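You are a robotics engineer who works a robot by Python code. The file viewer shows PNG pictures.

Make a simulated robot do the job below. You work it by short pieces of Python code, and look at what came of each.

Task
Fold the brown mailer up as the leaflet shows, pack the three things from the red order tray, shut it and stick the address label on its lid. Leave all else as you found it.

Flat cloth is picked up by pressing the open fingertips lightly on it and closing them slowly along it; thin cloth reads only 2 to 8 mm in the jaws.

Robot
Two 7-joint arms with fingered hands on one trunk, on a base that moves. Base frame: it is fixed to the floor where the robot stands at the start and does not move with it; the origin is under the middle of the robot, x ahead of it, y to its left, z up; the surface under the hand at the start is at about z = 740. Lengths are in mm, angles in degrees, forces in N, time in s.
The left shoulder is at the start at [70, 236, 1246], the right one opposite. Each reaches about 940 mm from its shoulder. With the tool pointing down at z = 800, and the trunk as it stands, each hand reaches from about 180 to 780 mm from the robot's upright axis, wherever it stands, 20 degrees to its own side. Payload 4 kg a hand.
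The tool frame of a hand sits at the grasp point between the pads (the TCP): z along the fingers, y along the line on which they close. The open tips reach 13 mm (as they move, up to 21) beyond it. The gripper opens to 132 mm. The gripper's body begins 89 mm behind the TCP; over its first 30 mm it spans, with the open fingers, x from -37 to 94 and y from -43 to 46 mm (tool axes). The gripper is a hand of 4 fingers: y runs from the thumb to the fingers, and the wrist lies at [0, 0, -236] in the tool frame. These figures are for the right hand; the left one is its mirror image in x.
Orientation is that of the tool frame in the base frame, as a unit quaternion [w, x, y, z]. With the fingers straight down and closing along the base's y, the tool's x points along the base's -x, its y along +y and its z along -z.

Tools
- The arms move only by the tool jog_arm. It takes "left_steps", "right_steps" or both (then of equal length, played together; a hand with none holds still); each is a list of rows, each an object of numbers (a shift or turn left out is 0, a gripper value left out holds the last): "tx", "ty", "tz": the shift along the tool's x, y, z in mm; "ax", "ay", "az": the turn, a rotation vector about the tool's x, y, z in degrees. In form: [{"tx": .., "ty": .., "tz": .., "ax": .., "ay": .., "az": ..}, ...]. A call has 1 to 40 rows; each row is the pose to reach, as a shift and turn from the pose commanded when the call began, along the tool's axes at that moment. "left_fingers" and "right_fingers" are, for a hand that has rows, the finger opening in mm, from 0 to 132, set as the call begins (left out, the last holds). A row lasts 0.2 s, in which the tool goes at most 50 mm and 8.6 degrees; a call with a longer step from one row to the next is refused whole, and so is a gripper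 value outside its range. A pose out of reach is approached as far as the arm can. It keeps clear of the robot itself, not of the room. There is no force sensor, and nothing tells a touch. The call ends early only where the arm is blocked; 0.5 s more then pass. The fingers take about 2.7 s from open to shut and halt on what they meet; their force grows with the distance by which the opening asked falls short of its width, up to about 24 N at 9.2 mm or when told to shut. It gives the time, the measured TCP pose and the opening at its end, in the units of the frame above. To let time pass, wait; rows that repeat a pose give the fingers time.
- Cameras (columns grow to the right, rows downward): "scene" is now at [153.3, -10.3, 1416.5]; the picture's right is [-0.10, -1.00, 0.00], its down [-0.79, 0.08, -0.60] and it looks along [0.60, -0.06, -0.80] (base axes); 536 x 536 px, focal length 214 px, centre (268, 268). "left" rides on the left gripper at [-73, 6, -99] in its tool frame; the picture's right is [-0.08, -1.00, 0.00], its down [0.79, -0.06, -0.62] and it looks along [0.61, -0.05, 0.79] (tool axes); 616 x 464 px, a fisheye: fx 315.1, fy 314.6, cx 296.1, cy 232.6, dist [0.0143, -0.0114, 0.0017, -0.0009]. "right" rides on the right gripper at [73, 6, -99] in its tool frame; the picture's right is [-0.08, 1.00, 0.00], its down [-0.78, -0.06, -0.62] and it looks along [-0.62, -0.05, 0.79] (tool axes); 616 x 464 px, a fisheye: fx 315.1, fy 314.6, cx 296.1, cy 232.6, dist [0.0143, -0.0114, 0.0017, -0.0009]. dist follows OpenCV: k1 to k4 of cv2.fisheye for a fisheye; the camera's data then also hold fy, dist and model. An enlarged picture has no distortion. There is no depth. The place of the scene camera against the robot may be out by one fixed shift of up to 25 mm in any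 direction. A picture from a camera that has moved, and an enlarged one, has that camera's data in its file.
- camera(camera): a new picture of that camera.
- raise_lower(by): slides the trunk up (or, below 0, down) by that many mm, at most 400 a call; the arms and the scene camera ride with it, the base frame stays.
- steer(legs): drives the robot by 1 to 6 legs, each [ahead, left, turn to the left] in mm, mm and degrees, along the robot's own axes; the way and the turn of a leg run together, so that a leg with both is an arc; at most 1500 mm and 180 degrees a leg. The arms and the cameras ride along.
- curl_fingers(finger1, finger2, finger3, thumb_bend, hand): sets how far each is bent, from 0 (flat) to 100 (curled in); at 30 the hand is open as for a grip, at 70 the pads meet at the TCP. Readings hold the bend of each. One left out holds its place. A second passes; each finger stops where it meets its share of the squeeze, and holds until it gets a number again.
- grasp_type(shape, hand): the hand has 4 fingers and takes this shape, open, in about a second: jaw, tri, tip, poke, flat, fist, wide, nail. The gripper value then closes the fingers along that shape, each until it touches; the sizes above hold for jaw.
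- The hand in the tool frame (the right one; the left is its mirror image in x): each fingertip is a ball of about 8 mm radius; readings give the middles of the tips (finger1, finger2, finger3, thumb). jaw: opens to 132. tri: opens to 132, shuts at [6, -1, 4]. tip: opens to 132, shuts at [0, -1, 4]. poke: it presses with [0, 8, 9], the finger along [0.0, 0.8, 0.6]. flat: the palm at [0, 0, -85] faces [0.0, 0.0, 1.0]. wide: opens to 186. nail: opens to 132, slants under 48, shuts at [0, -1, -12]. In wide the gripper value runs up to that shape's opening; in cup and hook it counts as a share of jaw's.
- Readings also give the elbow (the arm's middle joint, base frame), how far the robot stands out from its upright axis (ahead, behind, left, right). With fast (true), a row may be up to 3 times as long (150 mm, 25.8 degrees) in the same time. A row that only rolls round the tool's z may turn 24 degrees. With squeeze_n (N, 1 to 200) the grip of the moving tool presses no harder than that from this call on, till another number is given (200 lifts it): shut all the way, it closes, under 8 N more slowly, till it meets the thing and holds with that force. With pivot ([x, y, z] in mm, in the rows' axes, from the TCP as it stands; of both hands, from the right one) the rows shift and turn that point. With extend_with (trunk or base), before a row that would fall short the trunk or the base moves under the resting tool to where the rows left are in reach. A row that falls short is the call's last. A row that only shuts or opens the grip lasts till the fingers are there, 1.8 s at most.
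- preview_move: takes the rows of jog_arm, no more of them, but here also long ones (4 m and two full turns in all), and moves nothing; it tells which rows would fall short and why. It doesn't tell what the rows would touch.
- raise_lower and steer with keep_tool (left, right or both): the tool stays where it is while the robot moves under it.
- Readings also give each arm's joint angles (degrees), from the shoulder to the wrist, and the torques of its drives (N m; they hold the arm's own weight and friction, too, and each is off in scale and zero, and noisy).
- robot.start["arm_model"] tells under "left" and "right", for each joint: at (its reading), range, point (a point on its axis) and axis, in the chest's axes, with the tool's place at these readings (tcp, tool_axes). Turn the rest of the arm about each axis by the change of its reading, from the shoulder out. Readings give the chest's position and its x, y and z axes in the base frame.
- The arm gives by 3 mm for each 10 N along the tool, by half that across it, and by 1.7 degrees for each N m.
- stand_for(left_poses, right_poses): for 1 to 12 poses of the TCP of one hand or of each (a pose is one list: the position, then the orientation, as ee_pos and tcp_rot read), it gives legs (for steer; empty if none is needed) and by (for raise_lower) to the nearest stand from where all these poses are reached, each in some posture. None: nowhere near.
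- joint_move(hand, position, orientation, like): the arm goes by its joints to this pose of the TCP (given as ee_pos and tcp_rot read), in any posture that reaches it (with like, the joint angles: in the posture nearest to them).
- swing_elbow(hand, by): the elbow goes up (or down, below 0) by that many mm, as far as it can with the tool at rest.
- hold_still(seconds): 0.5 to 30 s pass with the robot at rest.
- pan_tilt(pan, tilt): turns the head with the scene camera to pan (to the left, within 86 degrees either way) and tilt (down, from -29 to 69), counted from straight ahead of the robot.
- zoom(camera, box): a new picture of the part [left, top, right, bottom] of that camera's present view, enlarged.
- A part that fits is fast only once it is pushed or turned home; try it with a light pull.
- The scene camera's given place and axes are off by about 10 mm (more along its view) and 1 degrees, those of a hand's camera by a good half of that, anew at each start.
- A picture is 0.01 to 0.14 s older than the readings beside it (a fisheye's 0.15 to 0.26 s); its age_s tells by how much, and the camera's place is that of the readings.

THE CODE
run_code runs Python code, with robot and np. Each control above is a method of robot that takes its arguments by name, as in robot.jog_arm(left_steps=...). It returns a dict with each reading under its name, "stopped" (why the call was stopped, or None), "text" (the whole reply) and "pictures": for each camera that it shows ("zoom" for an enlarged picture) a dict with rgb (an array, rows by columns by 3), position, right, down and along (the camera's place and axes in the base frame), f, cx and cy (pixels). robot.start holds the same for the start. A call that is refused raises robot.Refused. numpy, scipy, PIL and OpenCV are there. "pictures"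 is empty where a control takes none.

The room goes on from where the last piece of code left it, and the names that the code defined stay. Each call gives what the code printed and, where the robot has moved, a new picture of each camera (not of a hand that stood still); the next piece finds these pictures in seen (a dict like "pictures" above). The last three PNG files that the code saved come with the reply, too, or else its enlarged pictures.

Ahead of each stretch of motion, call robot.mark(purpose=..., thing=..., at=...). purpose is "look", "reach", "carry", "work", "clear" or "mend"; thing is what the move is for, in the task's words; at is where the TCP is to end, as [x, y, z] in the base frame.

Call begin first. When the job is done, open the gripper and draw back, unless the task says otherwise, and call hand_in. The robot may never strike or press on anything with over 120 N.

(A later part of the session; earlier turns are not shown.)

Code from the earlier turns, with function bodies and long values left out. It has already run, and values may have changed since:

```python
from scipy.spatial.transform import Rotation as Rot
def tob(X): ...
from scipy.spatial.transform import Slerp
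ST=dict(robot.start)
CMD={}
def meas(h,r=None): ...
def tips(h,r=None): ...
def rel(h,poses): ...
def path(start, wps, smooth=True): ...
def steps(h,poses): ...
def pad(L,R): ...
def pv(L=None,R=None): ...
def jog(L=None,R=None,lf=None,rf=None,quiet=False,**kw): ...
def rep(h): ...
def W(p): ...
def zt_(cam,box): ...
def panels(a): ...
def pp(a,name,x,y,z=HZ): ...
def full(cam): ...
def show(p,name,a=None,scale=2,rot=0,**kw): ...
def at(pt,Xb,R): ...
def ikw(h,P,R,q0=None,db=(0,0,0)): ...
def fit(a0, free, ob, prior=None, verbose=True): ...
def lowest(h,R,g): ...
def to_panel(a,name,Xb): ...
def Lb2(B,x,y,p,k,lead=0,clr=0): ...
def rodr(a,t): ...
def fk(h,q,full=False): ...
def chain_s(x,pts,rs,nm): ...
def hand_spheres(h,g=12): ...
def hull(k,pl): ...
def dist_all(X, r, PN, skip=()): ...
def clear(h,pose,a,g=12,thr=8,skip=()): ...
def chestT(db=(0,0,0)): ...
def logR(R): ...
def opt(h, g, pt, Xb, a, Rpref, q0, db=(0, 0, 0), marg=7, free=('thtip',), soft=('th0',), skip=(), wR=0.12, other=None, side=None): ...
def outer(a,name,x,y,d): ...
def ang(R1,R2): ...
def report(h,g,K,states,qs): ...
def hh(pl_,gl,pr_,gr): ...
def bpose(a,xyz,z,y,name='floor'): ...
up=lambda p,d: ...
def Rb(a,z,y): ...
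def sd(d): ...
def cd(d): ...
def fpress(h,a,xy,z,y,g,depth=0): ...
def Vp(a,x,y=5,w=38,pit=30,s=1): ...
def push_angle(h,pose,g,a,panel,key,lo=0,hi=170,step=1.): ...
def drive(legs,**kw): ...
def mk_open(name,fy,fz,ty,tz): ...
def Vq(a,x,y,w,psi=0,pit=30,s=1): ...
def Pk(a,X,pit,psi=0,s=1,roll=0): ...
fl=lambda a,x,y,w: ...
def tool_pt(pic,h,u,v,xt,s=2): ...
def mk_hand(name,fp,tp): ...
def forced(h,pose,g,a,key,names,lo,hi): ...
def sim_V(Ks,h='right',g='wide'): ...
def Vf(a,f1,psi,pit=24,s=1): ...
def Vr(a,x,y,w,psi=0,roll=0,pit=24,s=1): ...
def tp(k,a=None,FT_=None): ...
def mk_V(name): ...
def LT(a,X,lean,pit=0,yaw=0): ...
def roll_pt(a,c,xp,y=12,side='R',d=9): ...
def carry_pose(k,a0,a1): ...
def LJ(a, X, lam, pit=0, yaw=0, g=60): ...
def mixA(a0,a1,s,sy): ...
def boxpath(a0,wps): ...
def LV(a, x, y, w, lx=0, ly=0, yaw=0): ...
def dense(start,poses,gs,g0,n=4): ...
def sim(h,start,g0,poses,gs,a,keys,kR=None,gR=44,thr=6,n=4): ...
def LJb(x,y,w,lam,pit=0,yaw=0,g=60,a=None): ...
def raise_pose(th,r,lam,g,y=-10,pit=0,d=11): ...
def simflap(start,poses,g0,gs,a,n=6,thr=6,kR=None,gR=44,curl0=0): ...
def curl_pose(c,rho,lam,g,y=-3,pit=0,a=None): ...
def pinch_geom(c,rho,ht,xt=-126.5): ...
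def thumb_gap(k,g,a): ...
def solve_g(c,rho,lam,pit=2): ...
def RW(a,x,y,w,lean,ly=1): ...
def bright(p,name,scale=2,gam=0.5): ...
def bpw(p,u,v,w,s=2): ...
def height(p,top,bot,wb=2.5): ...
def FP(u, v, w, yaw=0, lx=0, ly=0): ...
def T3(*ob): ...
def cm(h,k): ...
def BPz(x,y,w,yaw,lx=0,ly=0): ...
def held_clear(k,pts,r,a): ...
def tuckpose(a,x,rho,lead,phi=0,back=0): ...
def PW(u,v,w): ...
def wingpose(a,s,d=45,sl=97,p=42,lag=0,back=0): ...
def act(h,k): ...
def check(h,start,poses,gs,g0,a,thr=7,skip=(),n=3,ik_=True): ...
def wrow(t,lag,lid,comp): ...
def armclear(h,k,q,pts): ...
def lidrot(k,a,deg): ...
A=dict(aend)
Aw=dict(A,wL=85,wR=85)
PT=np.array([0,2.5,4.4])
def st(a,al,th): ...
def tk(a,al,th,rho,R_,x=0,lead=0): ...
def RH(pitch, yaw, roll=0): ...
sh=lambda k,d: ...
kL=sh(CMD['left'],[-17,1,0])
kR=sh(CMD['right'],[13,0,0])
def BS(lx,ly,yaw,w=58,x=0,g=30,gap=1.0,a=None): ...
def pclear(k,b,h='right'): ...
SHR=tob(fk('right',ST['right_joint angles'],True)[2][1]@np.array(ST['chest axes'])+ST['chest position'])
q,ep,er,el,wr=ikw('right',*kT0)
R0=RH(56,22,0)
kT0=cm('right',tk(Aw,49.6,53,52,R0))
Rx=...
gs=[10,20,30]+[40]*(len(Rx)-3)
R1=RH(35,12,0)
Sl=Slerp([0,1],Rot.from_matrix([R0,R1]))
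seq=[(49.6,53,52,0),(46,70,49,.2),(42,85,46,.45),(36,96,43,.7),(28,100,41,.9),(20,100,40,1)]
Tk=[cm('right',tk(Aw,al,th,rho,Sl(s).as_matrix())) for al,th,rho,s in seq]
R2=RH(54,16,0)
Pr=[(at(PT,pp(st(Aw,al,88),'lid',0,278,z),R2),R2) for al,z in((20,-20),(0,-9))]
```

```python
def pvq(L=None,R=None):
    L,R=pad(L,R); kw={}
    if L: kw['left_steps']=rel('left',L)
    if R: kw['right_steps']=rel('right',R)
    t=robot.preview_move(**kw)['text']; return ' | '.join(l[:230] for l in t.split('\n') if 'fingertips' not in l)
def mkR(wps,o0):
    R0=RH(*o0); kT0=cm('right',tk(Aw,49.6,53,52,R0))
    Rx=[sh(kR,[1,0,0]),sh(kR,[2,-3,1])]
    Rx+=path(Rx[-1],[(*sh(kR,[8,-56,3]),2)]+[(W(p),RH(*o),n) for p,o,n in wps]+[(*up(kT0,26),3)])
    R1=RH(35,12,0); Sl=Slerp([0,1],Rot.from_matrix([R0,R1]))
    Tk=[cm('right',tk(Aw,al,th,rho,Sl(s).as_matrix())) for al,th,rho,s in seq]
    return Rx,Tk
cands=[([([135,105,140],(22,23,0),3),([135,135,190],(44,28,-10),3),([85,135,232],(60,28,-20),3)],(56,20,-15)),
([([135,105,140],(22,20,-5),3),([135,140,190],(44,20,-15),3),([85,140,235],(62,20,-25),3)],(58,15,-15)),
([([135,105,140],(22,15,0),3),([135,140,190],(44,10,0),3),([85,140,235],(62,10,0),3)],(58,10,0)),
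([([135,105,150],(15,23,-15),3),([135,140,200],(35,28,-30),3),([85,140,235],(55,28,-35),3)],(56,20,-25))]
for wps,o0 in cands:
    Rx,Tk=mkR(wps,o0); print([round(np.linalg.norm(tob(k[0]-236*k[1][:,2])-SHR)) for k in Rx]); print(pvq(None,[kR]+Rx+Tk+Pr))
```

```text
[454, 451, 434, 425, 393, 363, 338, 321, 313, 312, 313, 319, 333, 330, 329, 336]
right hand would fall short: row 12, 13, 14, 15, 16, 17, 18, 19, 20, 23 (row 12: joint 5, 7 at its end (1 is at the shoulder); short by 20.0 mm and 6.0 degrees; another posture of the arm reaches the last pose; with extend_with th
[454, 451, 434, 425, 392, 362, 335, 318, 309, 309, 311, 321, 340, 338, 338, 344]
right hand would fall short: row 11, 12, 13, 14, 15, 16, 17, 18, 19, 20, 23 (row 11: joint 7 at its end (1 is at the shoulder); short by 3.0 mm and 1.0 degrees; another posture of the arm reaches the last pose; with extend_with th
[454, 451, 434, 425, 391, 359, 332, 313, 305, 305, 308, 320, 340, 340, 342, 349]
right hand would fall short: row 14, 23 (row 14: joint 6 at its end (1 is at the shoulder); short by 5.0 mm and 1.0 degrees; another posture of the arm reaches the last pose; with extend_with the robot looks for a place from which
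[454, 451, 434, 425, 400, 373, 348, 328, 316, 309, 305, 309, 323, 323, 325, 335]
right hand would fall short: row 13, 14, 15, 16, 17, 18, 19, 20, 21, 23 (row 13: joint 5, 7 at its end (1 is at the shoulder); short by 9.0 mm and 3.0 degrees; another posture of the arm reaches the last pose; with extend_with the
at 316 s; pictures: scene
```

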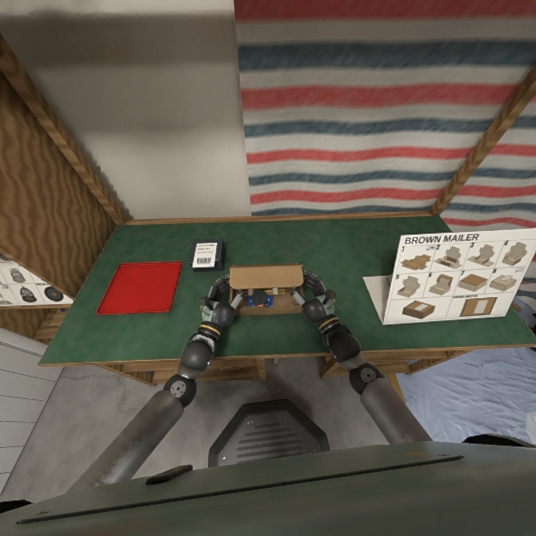

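```python
def mkR(wps,o0,o1):
    R0=RH(*o0); kT0=cm('right',tk(Aw,49.6,53,52,R0))
    Rx=[sh(kR,[1,0,0]),sh(kR,[2,-3,1])]
    Rx+=path(Rx[-1],[(*sh(kR,[8,-56,3]),2)]+[(W(p),RH(*o),n) for p,o,n in wps]+[(*up(kT0,26),3)])
    R1=RH(*o1); Sl=Slerp([0,1],Rot.from_matrix([R0,R1]))
    Tk=[cm('right',tk(Aw,al,th,rho,Sl(s).as_matrix())) for al,th,rho,s in seq]
    return Rx,Tk
wps=[([138,108,142],(20,15,0),3),([138,145,192],(38,10,0),3),([88,148,238],(50,10,0),3)]
for o0,o1 in [((52,10,0),(35,12,0)),((52,12,0),(36,18,-5)),((52,10,0),(42,12,0))]:
    Rx,Tk=mkR(wps,o0,o1); print([round(np.linalg.norm(tob(k[0]-236*k[1][:,2])-SHR)) for k in Rx]); print(pvq(None,[kR]+Rx+Tk+Pr))
    print([round(pclear(act('right',k),st(Aw,al,th))) for k,(al,th,_,_) in zip(Tk,seq)])
gs=[10,20,30]+[40]*(len(Rx)-3); check('right',kR,Rx,gs,4,Aw,thr=6,ik_=False)
```

```text
[454, 451, 434, 425, 393, 363, 337, 319, 309, 304, 300, 302, 313, 319, 324, 336]
right hand would fall short: row 23 (row 23: joint 3, 7 at its end (1 is at the shoulder); short by 11.0 mm and 1.0 degrees; another posture of the arm reaches the last pose; with extend_with the robot looks for a place from which
[11, 14, 16, 16, 13, 9]
[454, 451, 434, 425, 393, 363, 337, 319, 309, 304, 300, 302, 313, 318, 323, 333]
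every row is in reach
[11, 15, 16, 16, 10, 5]
[454, 451, 434, 425, 393, 363, 337, 319, 309, 304, 300, 302, 313, 319, 324, 336]
every row is in reach
[11, 14, 16, 16, 10, 5]
right 0.0 [ 95. 162. 120.] {'wR': ('f3tip', -2)} 0
right 0.3 [ 95. 162. 120.] {'wR': ('f3tip', -1)} 0
right 0.7 [ 96. 162. 120.] {'wR': ('f3tip', 0)} 0
right 1.0 [ 96. 161. 121.] {'wR': ('thtip', 2)} 0
right 1.3 [ 96. 160. 121.] {'wR': ('thtip', 3)} 0
right 1.7 [ 97. 159. 121.] {'wR': ('thtip', 4)} 0
right 16 rows, steps 48.9 7.6 q end [-24, 15, -13, 111, -1, 6, 103]
at 316 s; pictures: scene
```

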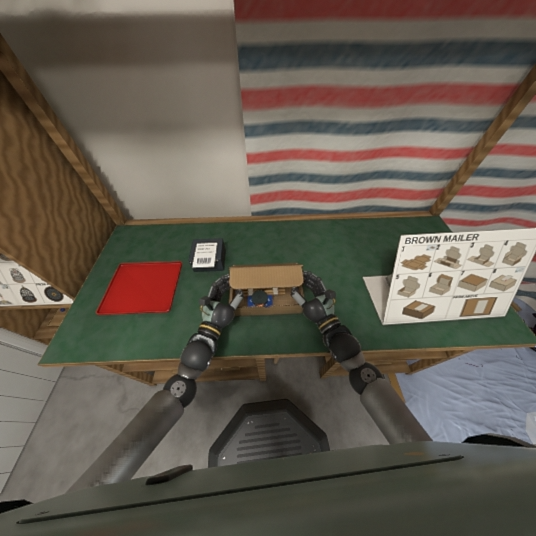

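```python
robot.mark(purpose='work',thing='lid wings, let them rest inside the sides',at=kR[0].round().tolist())
r=jog(path(CMD['left'],[(*kL,2)]),path(CMD['right'],[(*kR,2)]))
pl_=full('left'); pr_=full('right'); show(pl_,'b.png',Aw,2); show(pr_,'c.png',Aw,2)
```

```text
left tcp [-133.2  159.1  117.8] err [-4.4  1.4  1.1] rot err [-0.4  0.8  0.1] open 0.1 q [-12, 25, -34, 107, 14, 5, 111] 
    tips [[-137.6, 164.6, 141.0], [-136.6, 166.4, 116.9], [-137.1, 166.4, 93.9], [-123.2, 159.8, 118.8]] bend [72.0, 71.0, 69.0, 70.0]
right tcp [ 91.1 163.  121.8] err [-3.5  0.7  1.4] rot err [ 0.1 -1.2 -0.3] open 0.1 q [-24, 16, -12, 112, -2, 7, 104] 
    tips [[93.7, 168.3, 144.3], [95.1, 169.1, 121.1], [95.0, 170.2, 97.8], [80.2, 163.1, 122.4]] bend [72.0, 71.0, 70.0, 70.0]
at 317 s; pictures: scene, right, left, b.png, c.png
```

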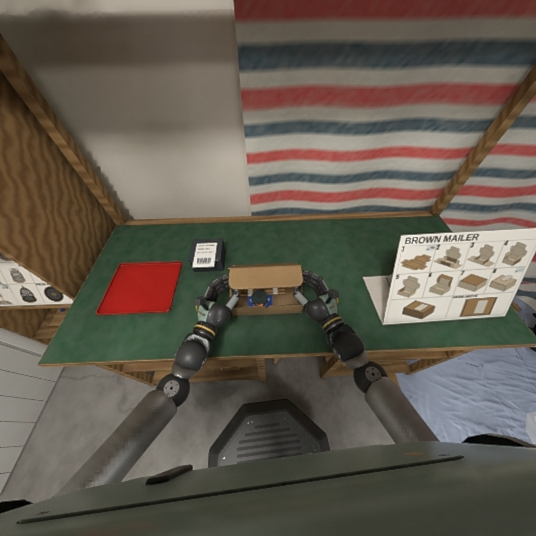

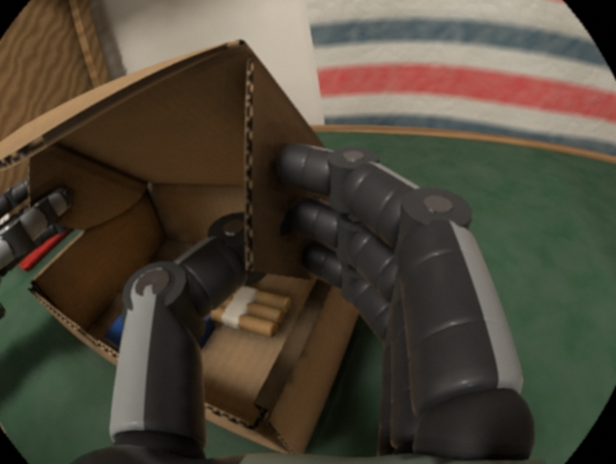

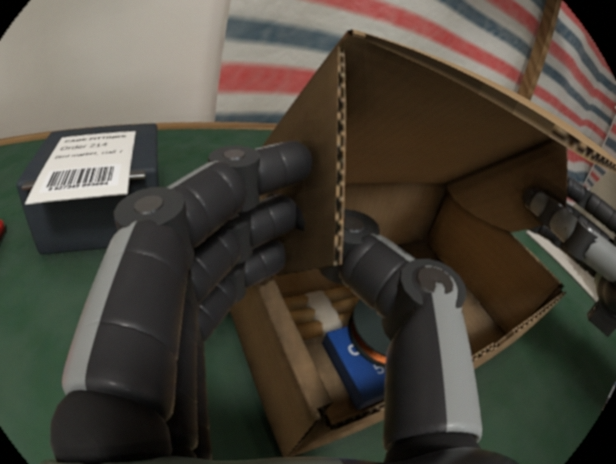

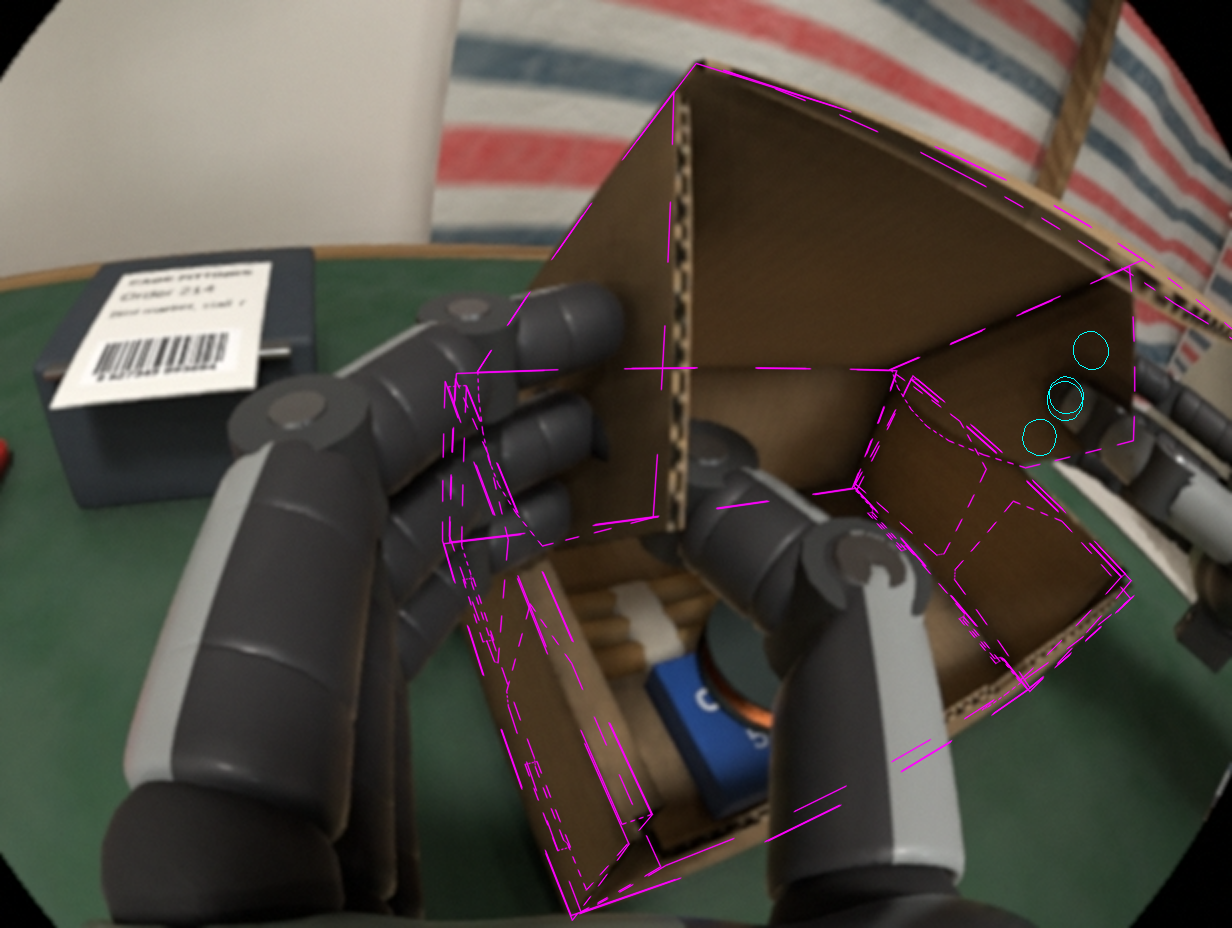

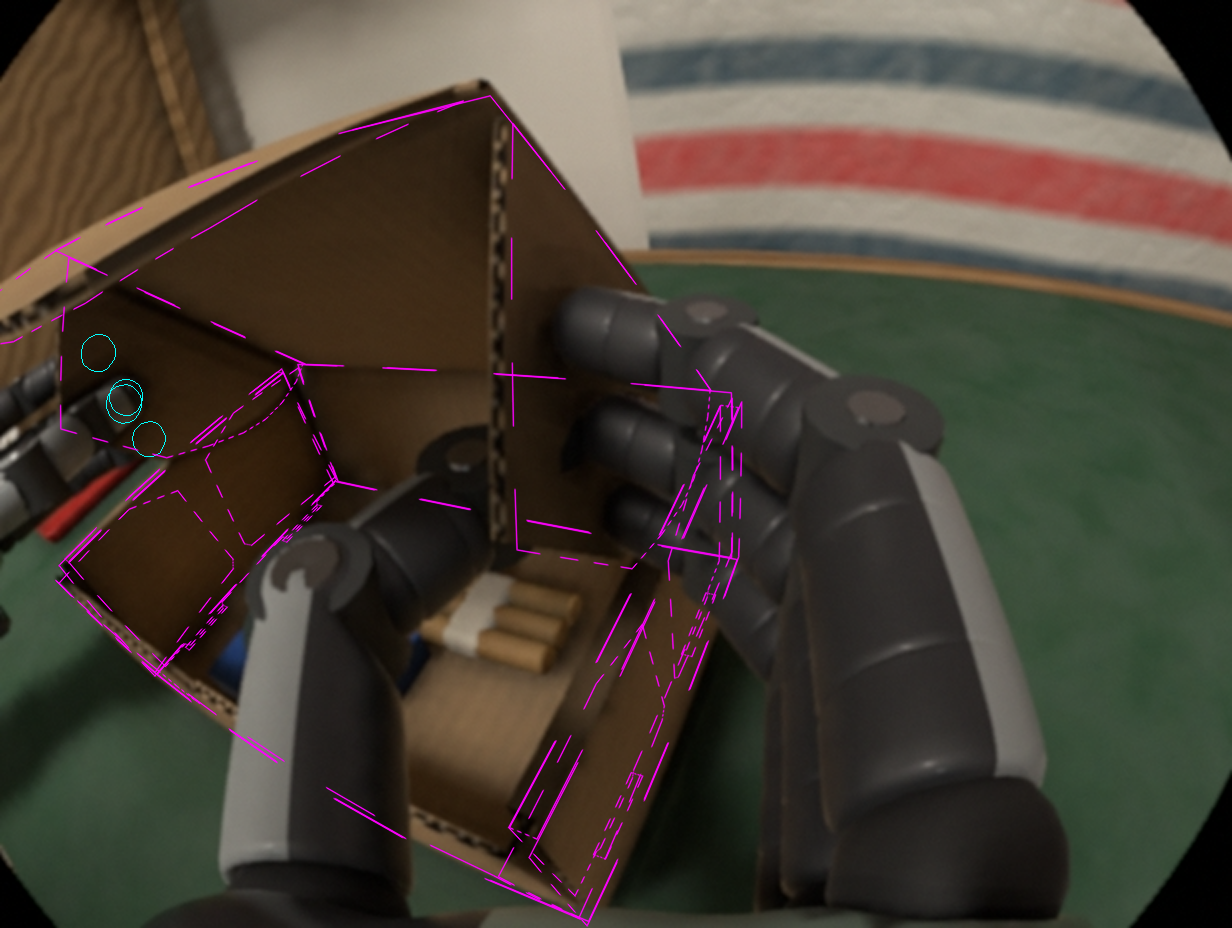

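```python
Aw=dict(A,wL=89,wR=89)
Rx,Tk=mkR([([138,108,142],(20,15,0),3),([138,145,192],(38,10,0),3),([88,148,238],(50,10,0),3)],(52,10,0),(42,12,0))
Rx[0]=sh(kR,[-1,0,0]); Rx[1]=sh(kR,[0,-3,1])
print(steps('right',Rx))
robot.mark(purpose='reach',thing='lid tuck flap',at=Rx[-1][0].round().tolist())
r=jog(None,Rx,rf=40); rep('left')
print(ST['right_elbow'],tob(ST['right_elbow']).round())
ps=zt_('scene',[185,170,350,340]); show(ps,'a.png',Aw,2)
```

```text
(np.float64(48.9), np.float64(7.6))
right tcp [-24.4 104.4 228.2] err [-4.  -1.7  2.9] rot err [ 0.5 -0.2 -0.3] open 36.1 q [8, -1, -29, 134, -38, -110, 146] 
    tips [[-0.7, 129.8, 238.9], [2.8, 111.6, 224.3], [6.4, 95.4, 209.4], [-45.4, 101.8, 227.0]] bend [58.0, 58.0, 57.0, 61.0]
left tcp [-135.   160.2  116.6] err [-6.2  2.6 -0.1] rot err [-0.1 -0.6  0.2] open 0.1 q [-12, 24, -33, 106, 14, 6, 112] 
    tips [[-146.5, 170.3, 137.7], [-137.9, 164.8, 116.0], [-128.0, 158.9, 94.1], [-123.8, 161.5, 118.7]] bend [68.0, 72.0, 75.0, 70.0]
[364.7, -446.7, 906.2] [ 179. -207.  165.]
at 322 s; pictures: scene, right, left, a.png
```

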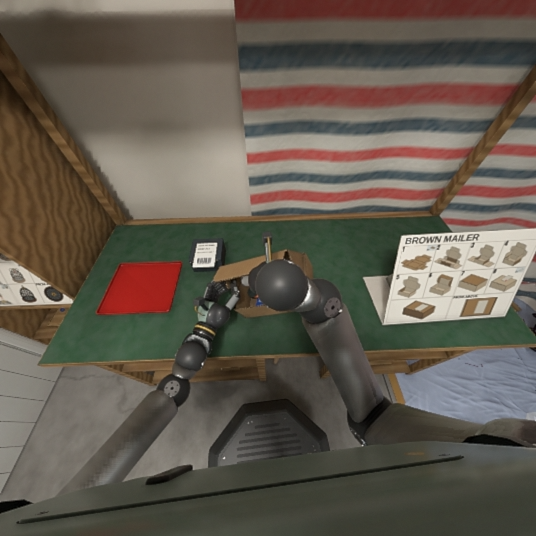

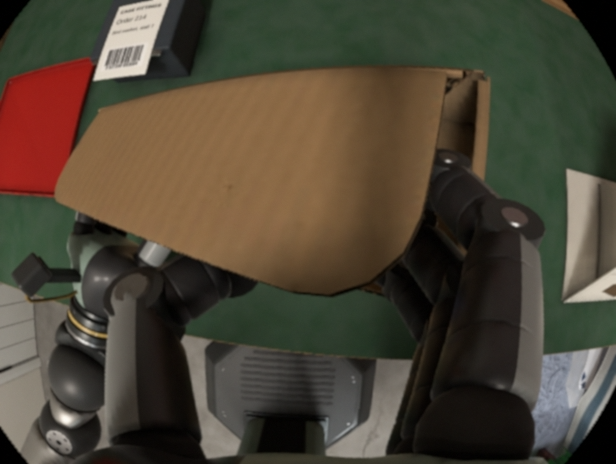

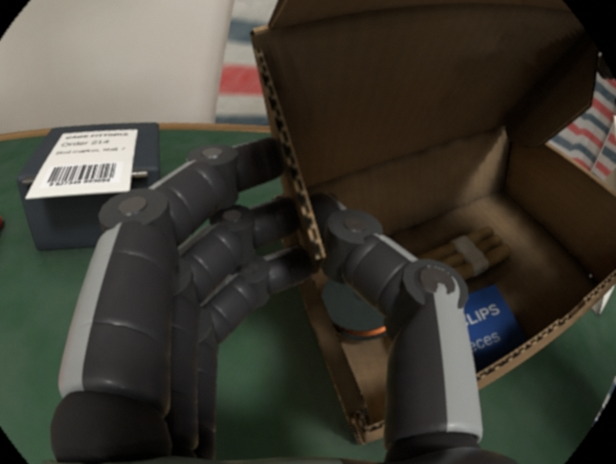

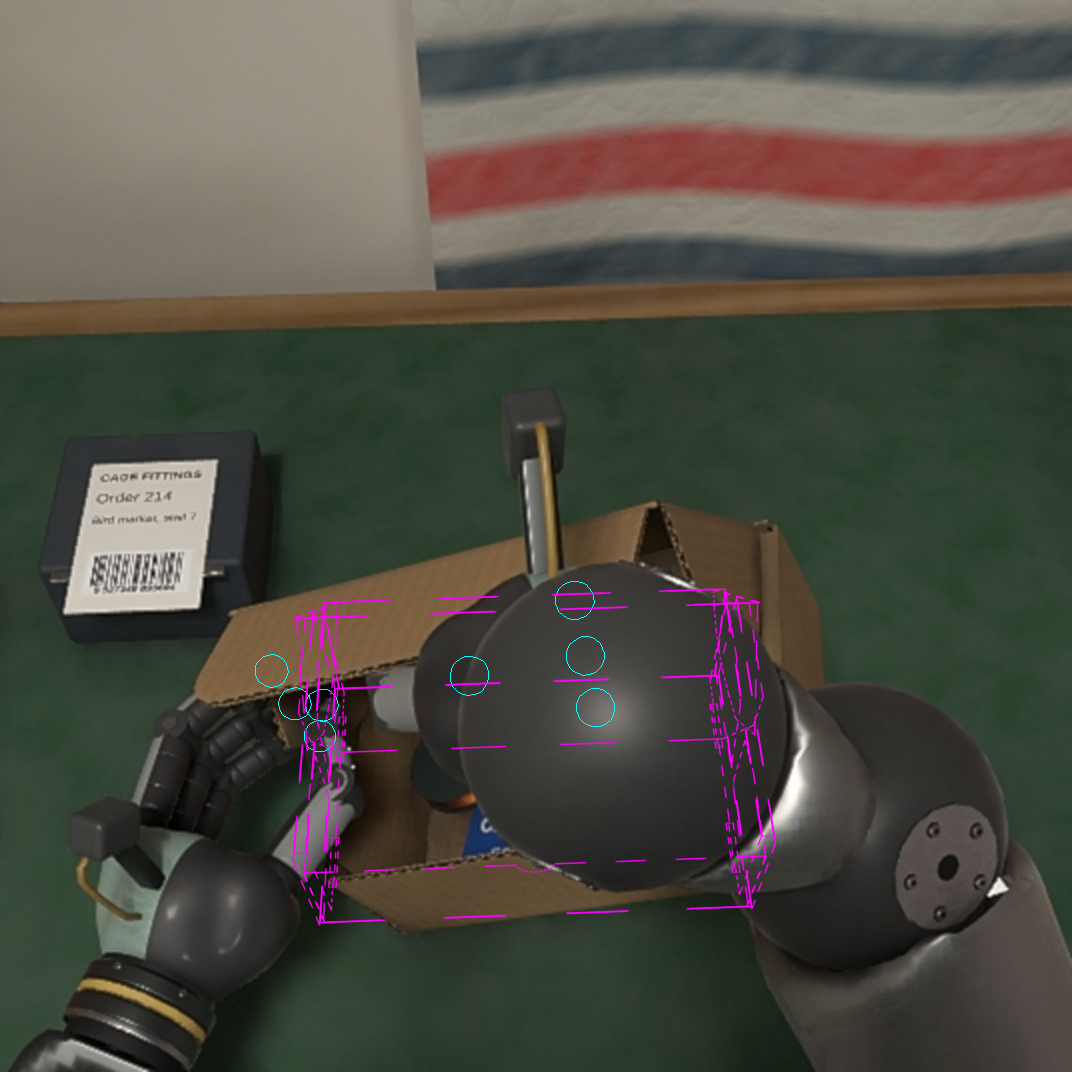

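```python
pl_=full('left'); pr_=full('right'); bright(pl_,'b.png',2,0.6); bright(pr_,'c.png',2,0.7); ps=zt_('scene',[200,220,330,330]); bright(ps,'a.png',2,0.7)
print(r['text'][:1500])
```

```text
clock: 322.2
left_ee_pos: [594.7, -22.2, 857.8]
left_tcp_rot: [0.715, -0.051, 0.695, -0.052]
left_gripper_width: 0.1
left_shape: jaw
left_bend: [68.0, 72.0, 75.0, 70.0]
left_fingertips: [[-22.8, 11.1, 5.9], [0.1, 4.4, 3.2], [23.3, -3.7, 0.7], [-0.5, -10.2, 5.3]]
left_joint angles: [-12.4, 24.4, -33.2, 106.4, 14.0, 6.2, 112.5]
left_joint torques: [6.61, 2.09, 1.19, 7.36, -0.33, 1.04, -0.52]
left_elbow: [10.7, 22.7, 928.3]
right_ee_pos: [582.3, -145.5, 969.4]
right_tcp_rot: [-0.085, 0.91, 0.251, 0.318]
right_gripper_width: 36.1
right_shape: wide
right_bend: [58.0, 58.0, 57.0, 61.0]
right_fingertips: [[23.1, 27.7, 4.9], [-0.5, 28.0, 4.7], [-22.8, 28.8, 6.1], [0.1, -21.1, 1.5]]
right_joint angles: [8.2, -1.1, -29.2, 134.0, -37.9, -109.9, 146.4]
right_joint torques: [9.4, -4.81, -0.57, 5.65, 0.28, 0.93, -0.04]
right_elbow: [364.7, -446.7, 906.2]
right joints allow a turn about the tool's z of: [30.0, -80.0]
trunk travel left (down, up): [-727.0, 213.0]
robot x, y, heading: [138.3, -318.9, 25.0]
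stands out: [557.0, 288.0, 443.0, 300.0]
chest position: [141.4, -314.9, 1247.6]
chest axes: [[0.9071, 0.421, -0.0016], [-0.421, 0.9071, -0.0007], [0.0012, 0.0013, 1.0]]
head pan, tilt: [-5.7, 52.7]
at 322 s; pictures: b.png, c.png, a.png
```

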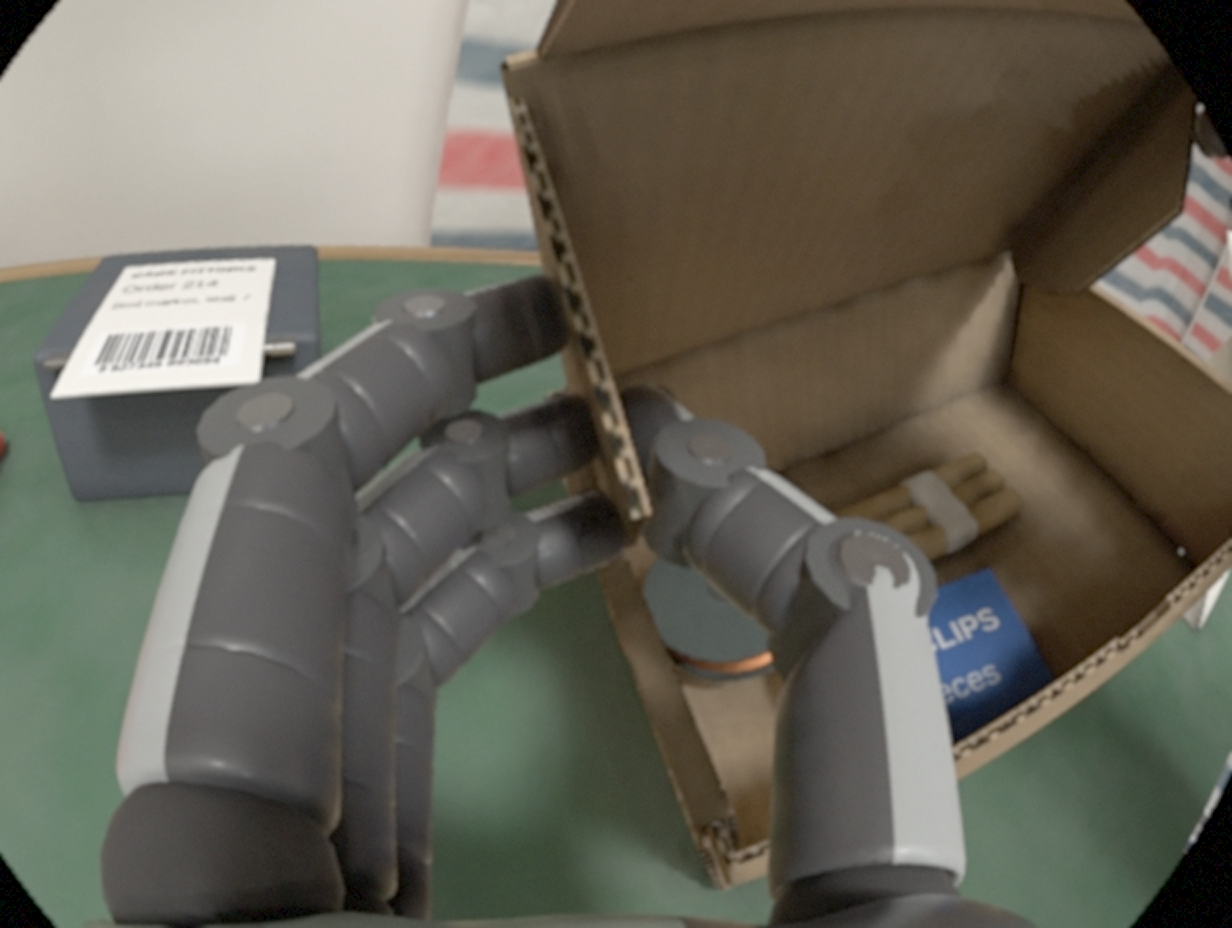

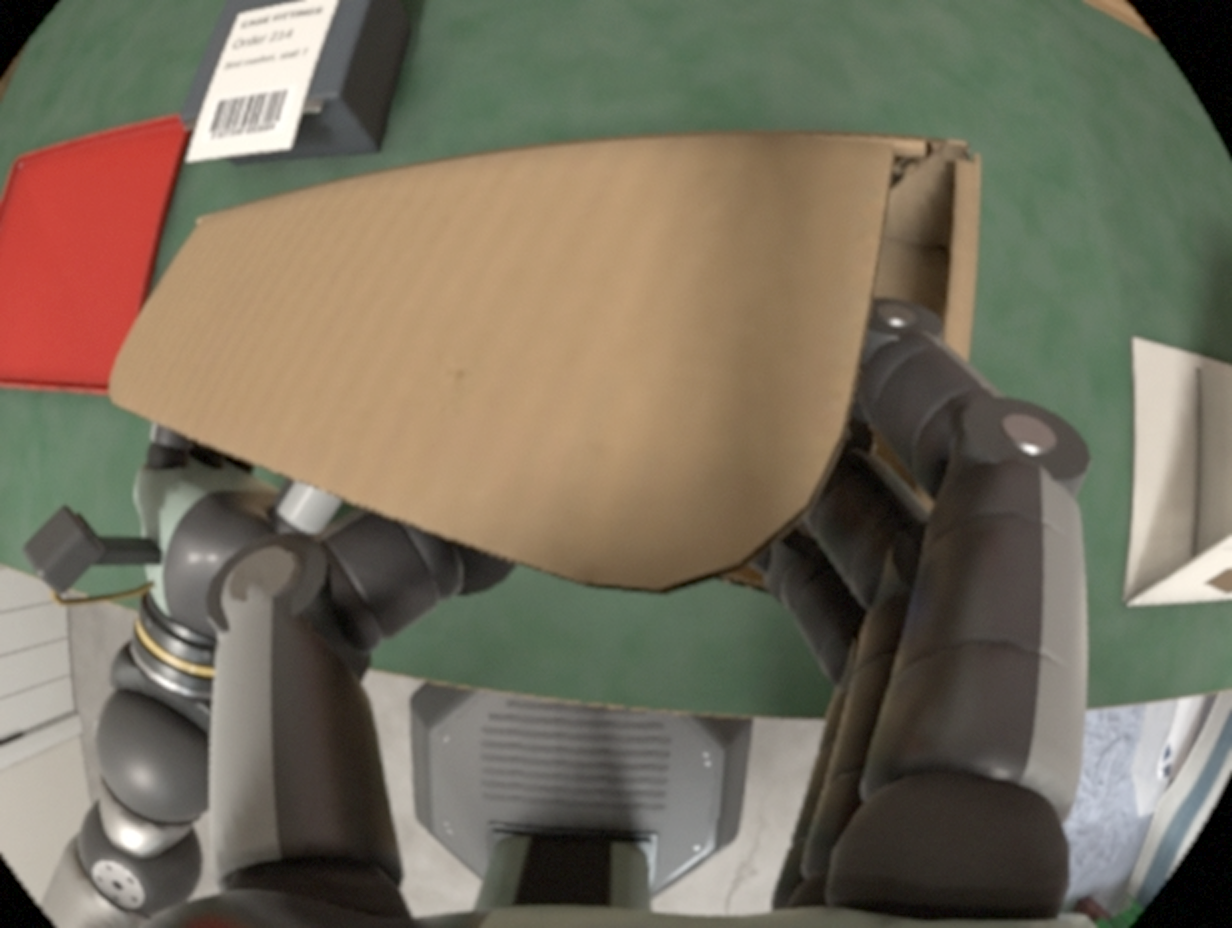

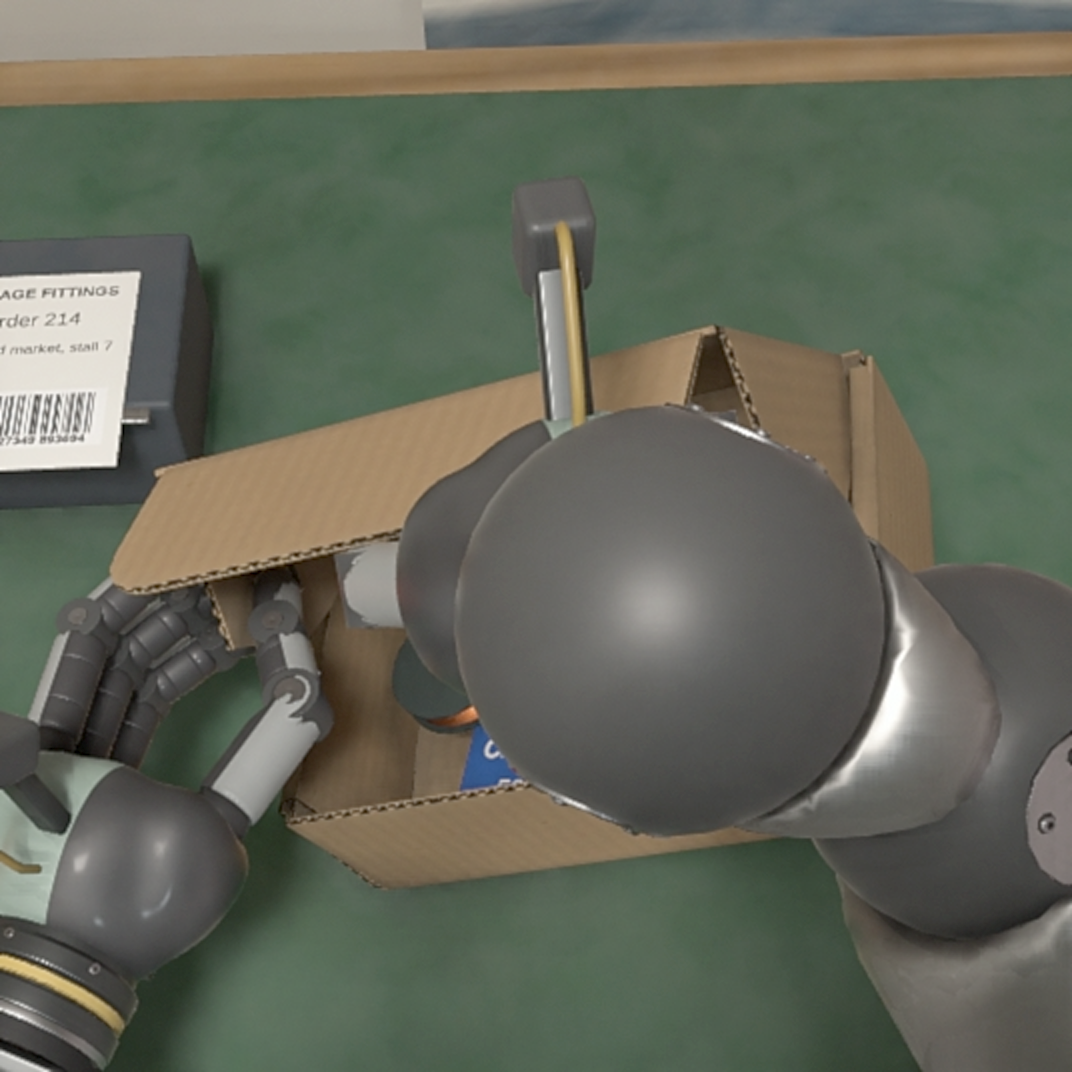

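```python
ob=[(ps,2,'lid',-107,300,158,470),(ps,2,'lid',107,300,716,326),(ps,2,'F',-114.5,-150.5,288,822),(ps,2,'floor',-117,-76,383,887),(ps,2,'SR',193,77.5,872,357),(ps,2,'wL',-172.5,271,228,648),
(pl_,2,'lid',-107,300,506,64),(pl_,2,'wL',-172.5,271,640,517),(pl_,2,'wR',172.5,271,1181,211),(pl_,2,'wR',172.5,215,1088,290),(pl_,2,'floor',110,76,1005,385),(pl_,2,'SL',-193,-77.5,717,886),
(pr_,2,'lid',-107,300,198,219),(pr_,2,'tuck',102,300,893,150),(pr_,2,'tuck',82,370,668,590),(pr_,2,'SR',193,77.5,980,157)]
At=fit(dict(Aw,roll=-20,pitch=0,w=40),['u','v','w','yaw','pitch','roll','lid','tuck','wL','wR','B'],ob,prior={'B':3})
show(ps,'a.png',At,2); show(pl_,'b.png',At,2); show(pr_,'c.png',At,2)
for c in [(-117,-76),(-117,76),(117,-76),(117,76)]: print(c,pp(At,'floor',*c,0).round(1))
for X in tob(tips('right')): print(X.round(),to_panel(At,'tuck',X).round(1))
for X in tob(tips('left')): print(X.round(),to_panel(At,'wL',X).round(1))
print(clear('right',meas('right'),At,40,8))
```

```text
{'u': 22.2, 'v': 153.2, 'w': 53.9, 'yaw': -6.2, 'pitch': 0.5, 'roll': -26.1, 'lid': 41.3, 'tuck': 29.5, 'wL': 87.7, 'wR': 138.0, 'B': 83.9} res [3.4, 2.6, 3.3, 1.3, 2.7, 1.2, 0.7, 0.9, 1.4, 3.8, 0.4, 6.0, 7.2, 10.2, 1.0, 8.2]
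(-117, -76) [-90.4  89.4   1.8]
(-117, 76) [-74.  240.5   3.1]
(117, -76) [118.4  65.9 104.7]
(117, 76) [134.8 217.  106. ]
[ -1. 130. 239.] [ 63.3 310.4  31.4]
[  3. 112. 224.] [ 61.8 320.   52.9]
[  6.  95. 209.] [ 60.2 327.7  73.9]
[-45. 102. 227.] [ 21.  343.4  38.4]
[-146.  170.  138.] [-133.8  260.    -5.8]
[-138.  165.  116.] [-151.3  243.5   -6.5]
[-128.  159.   94.] [-169.2  226.6   -5.9]
[-124.  162.  119.] [-154.3  241.4    7.8]
{'tuck': ('f12', 3)}
at 322 s; pictures: a.png, b.png, c.png
```

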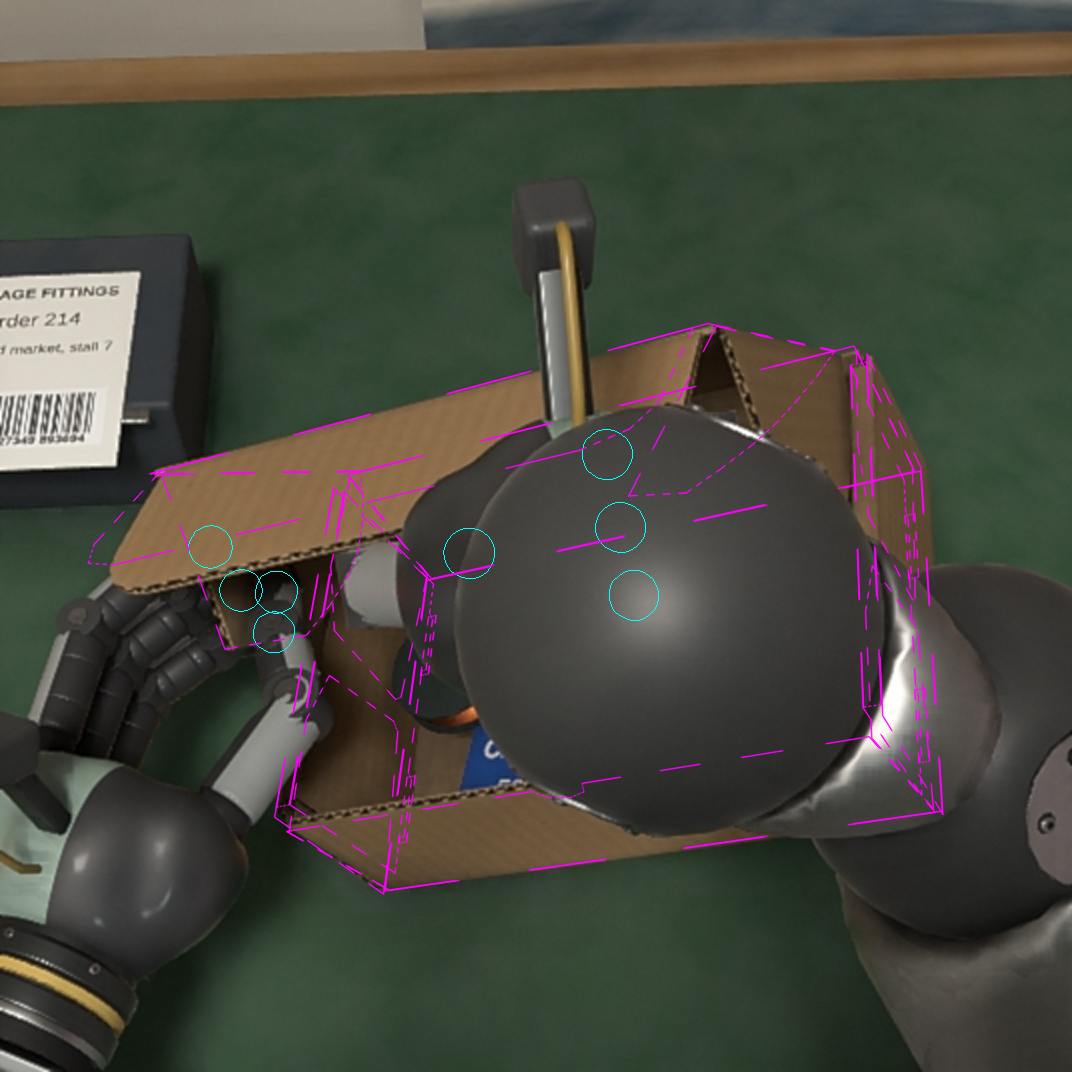

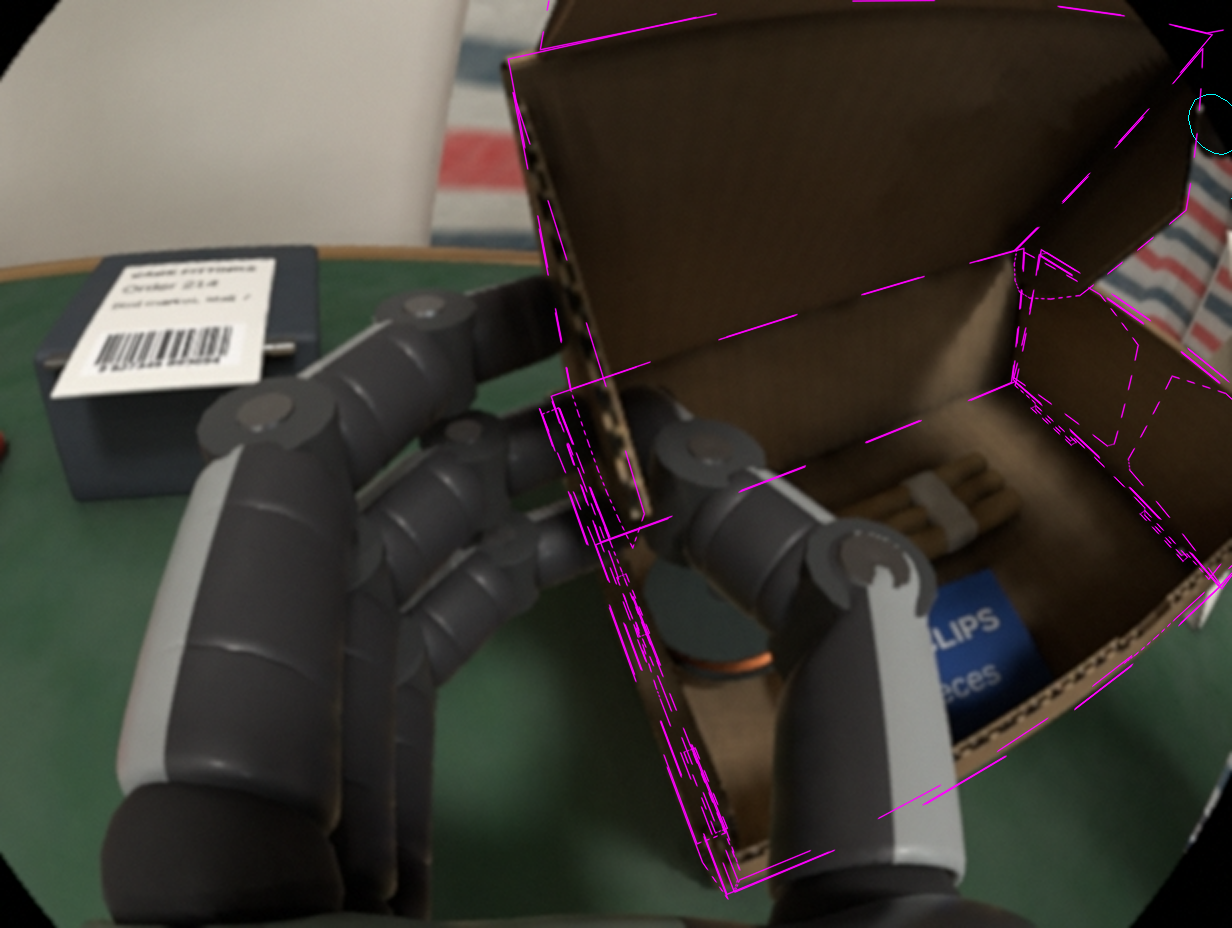

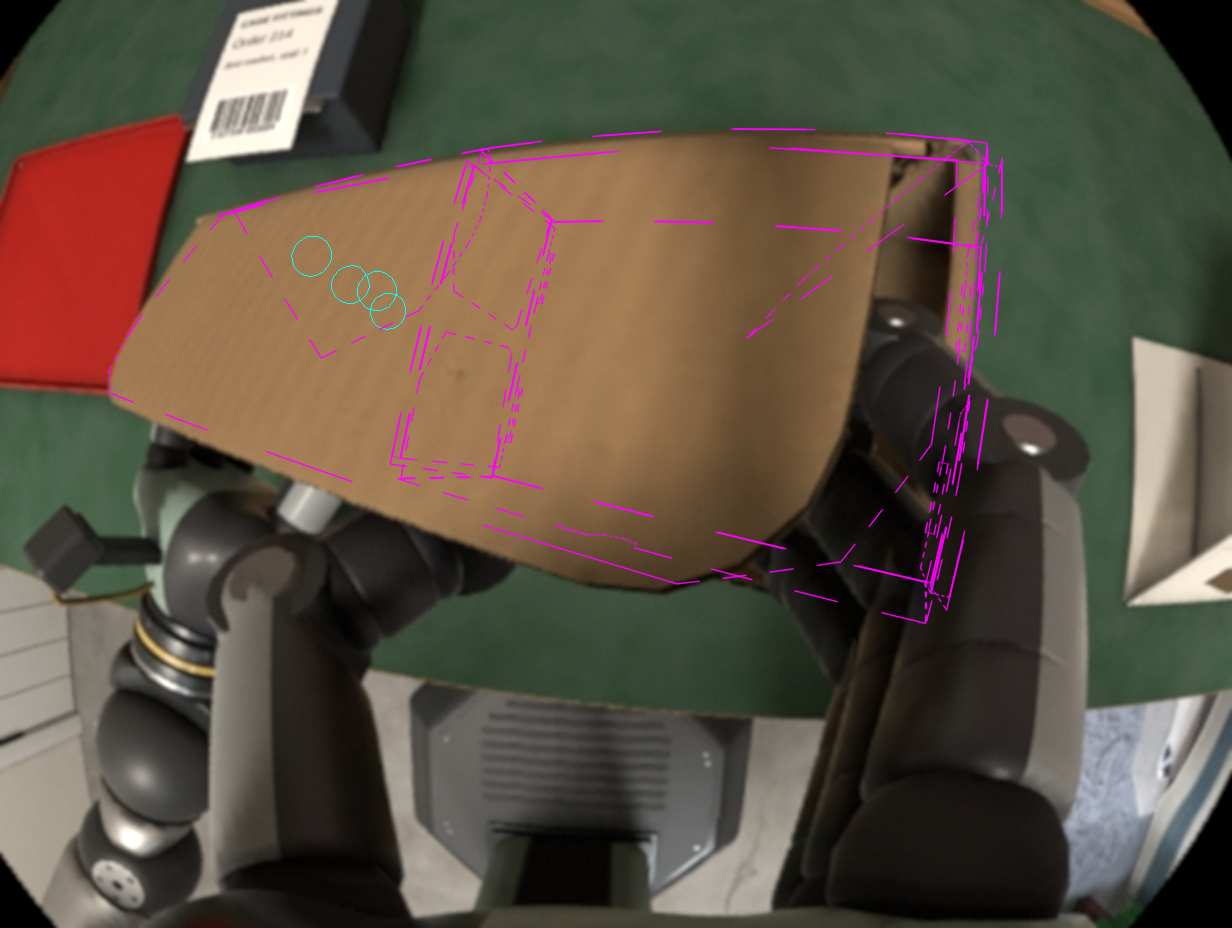

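```python
ob=[(ps,2,'lid',-107,300,158,470),(ps,2,'lid',107,300,716,326),(ps,2,'F',-114.5,-150.5,288,822),(ps,2,'floor',-117,-76,383,887),(ps,2,'SR',193,77.5,872,357),(ps,2,'wL',-172.5,271,228,648),(ps,2,'tuck',-82,370,130,592),(ps,2,'tuck',-96,364,110,577),(ps,2,'tuck',102,300,703,332),
(pl_,2,'lid',-107,300,506,64),(pl_,2,'wL',-172.5,271,640,517),(pl_,2,'floor',110,76,1005,385),(pl_,2,'SL',-193,-77.5,717,886),(pl_,2,'wR',172.5,271,1181,211),(pl_,2,'wR',172.5,215,1088,290),
(pr_,2,'lid',-107,300,198,219),(pr_,2,'tuck',102,300,893,150),(pr_,2,'tuck',82,370,668,590),(pr_,2,'tuck',102,350,838,455),(pr_,2,'SR',193,77.5,980,157)]
At=fit(dict(At,tuck=53,wR=90),['u','v','w','yaw','pitch','roll','lid','tuck','wL','wR','B'],ob,prior={'B':3,'wR':3})
show(ps,'a.png',At,2); show(pl_,'b.png',At,2); show(pr_,'c.png',At,2)
for c in [(-117,-76),(-117,76),(117,-76),(117,76)]: print(c,pp(At,'floor',*c,0).round(1))
for X in tob(tips('right')): print(X.round(),to_panel(At,'tuck',X).round(1),to_panel(At,'wR',X).round(1))
print(clear('right',meas('right'),At,40,8))
print('corner R',T3((ps,703,332),(pr_,893,150)),'corner L',T3((ps,158,470),(pr_,198,219),(pl_,506,64)))
```

```text
{'u': 22.5, 'v': 153.2, 'w': 53.7, 'yaw': -6.4, 'pitch': 0.1, 'roll': -26.2, 'lid': 41.9, 'tuck': 36.8, 'wL': 87.5, 'wR': 137.2, 'B': 83.6} res [2.7, 2.7, 2.8, 1.4, 2.6, 0.6, 2.1, 3.0, 3.5, 0.4, 0.6, 0.4, 6.4, 1.0, 4.4, 8.4, 10.0, 3.5, 9.7, 8.1]
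(-117, -76) [-90.3  89.5   1.9]
(-117, 76) [-73.3 240.5   2.2]
(117, -76) [118.3  65.9 105.2]
(117, 76) [135.3 216.9 105.5]
[ -1. 130. 239.] [ 63.4 315.5  29.7] [160.6 295.5   7.8]
[  3. 112. 224.] [ 62.  327.7  49.8] [177.6 293.3  -8.4]
[  6.  95. 209.] [ 60.2 337.9  69.6] [193.8 289.6 -23.4]
[-45. 102. 227.] [ 21.2 349.1  32.4] [206.8 320.8  20.1]
{'tuck': ('f12', -2)}
corner R ([31.9, 171.0, 245.2], [3.0, 3.0]) corner L ([-160.6, 168.7, 186.6], [4.0, 4.9, 2.8])
at 322 s; pictures: a.png, b.png, c.png
```

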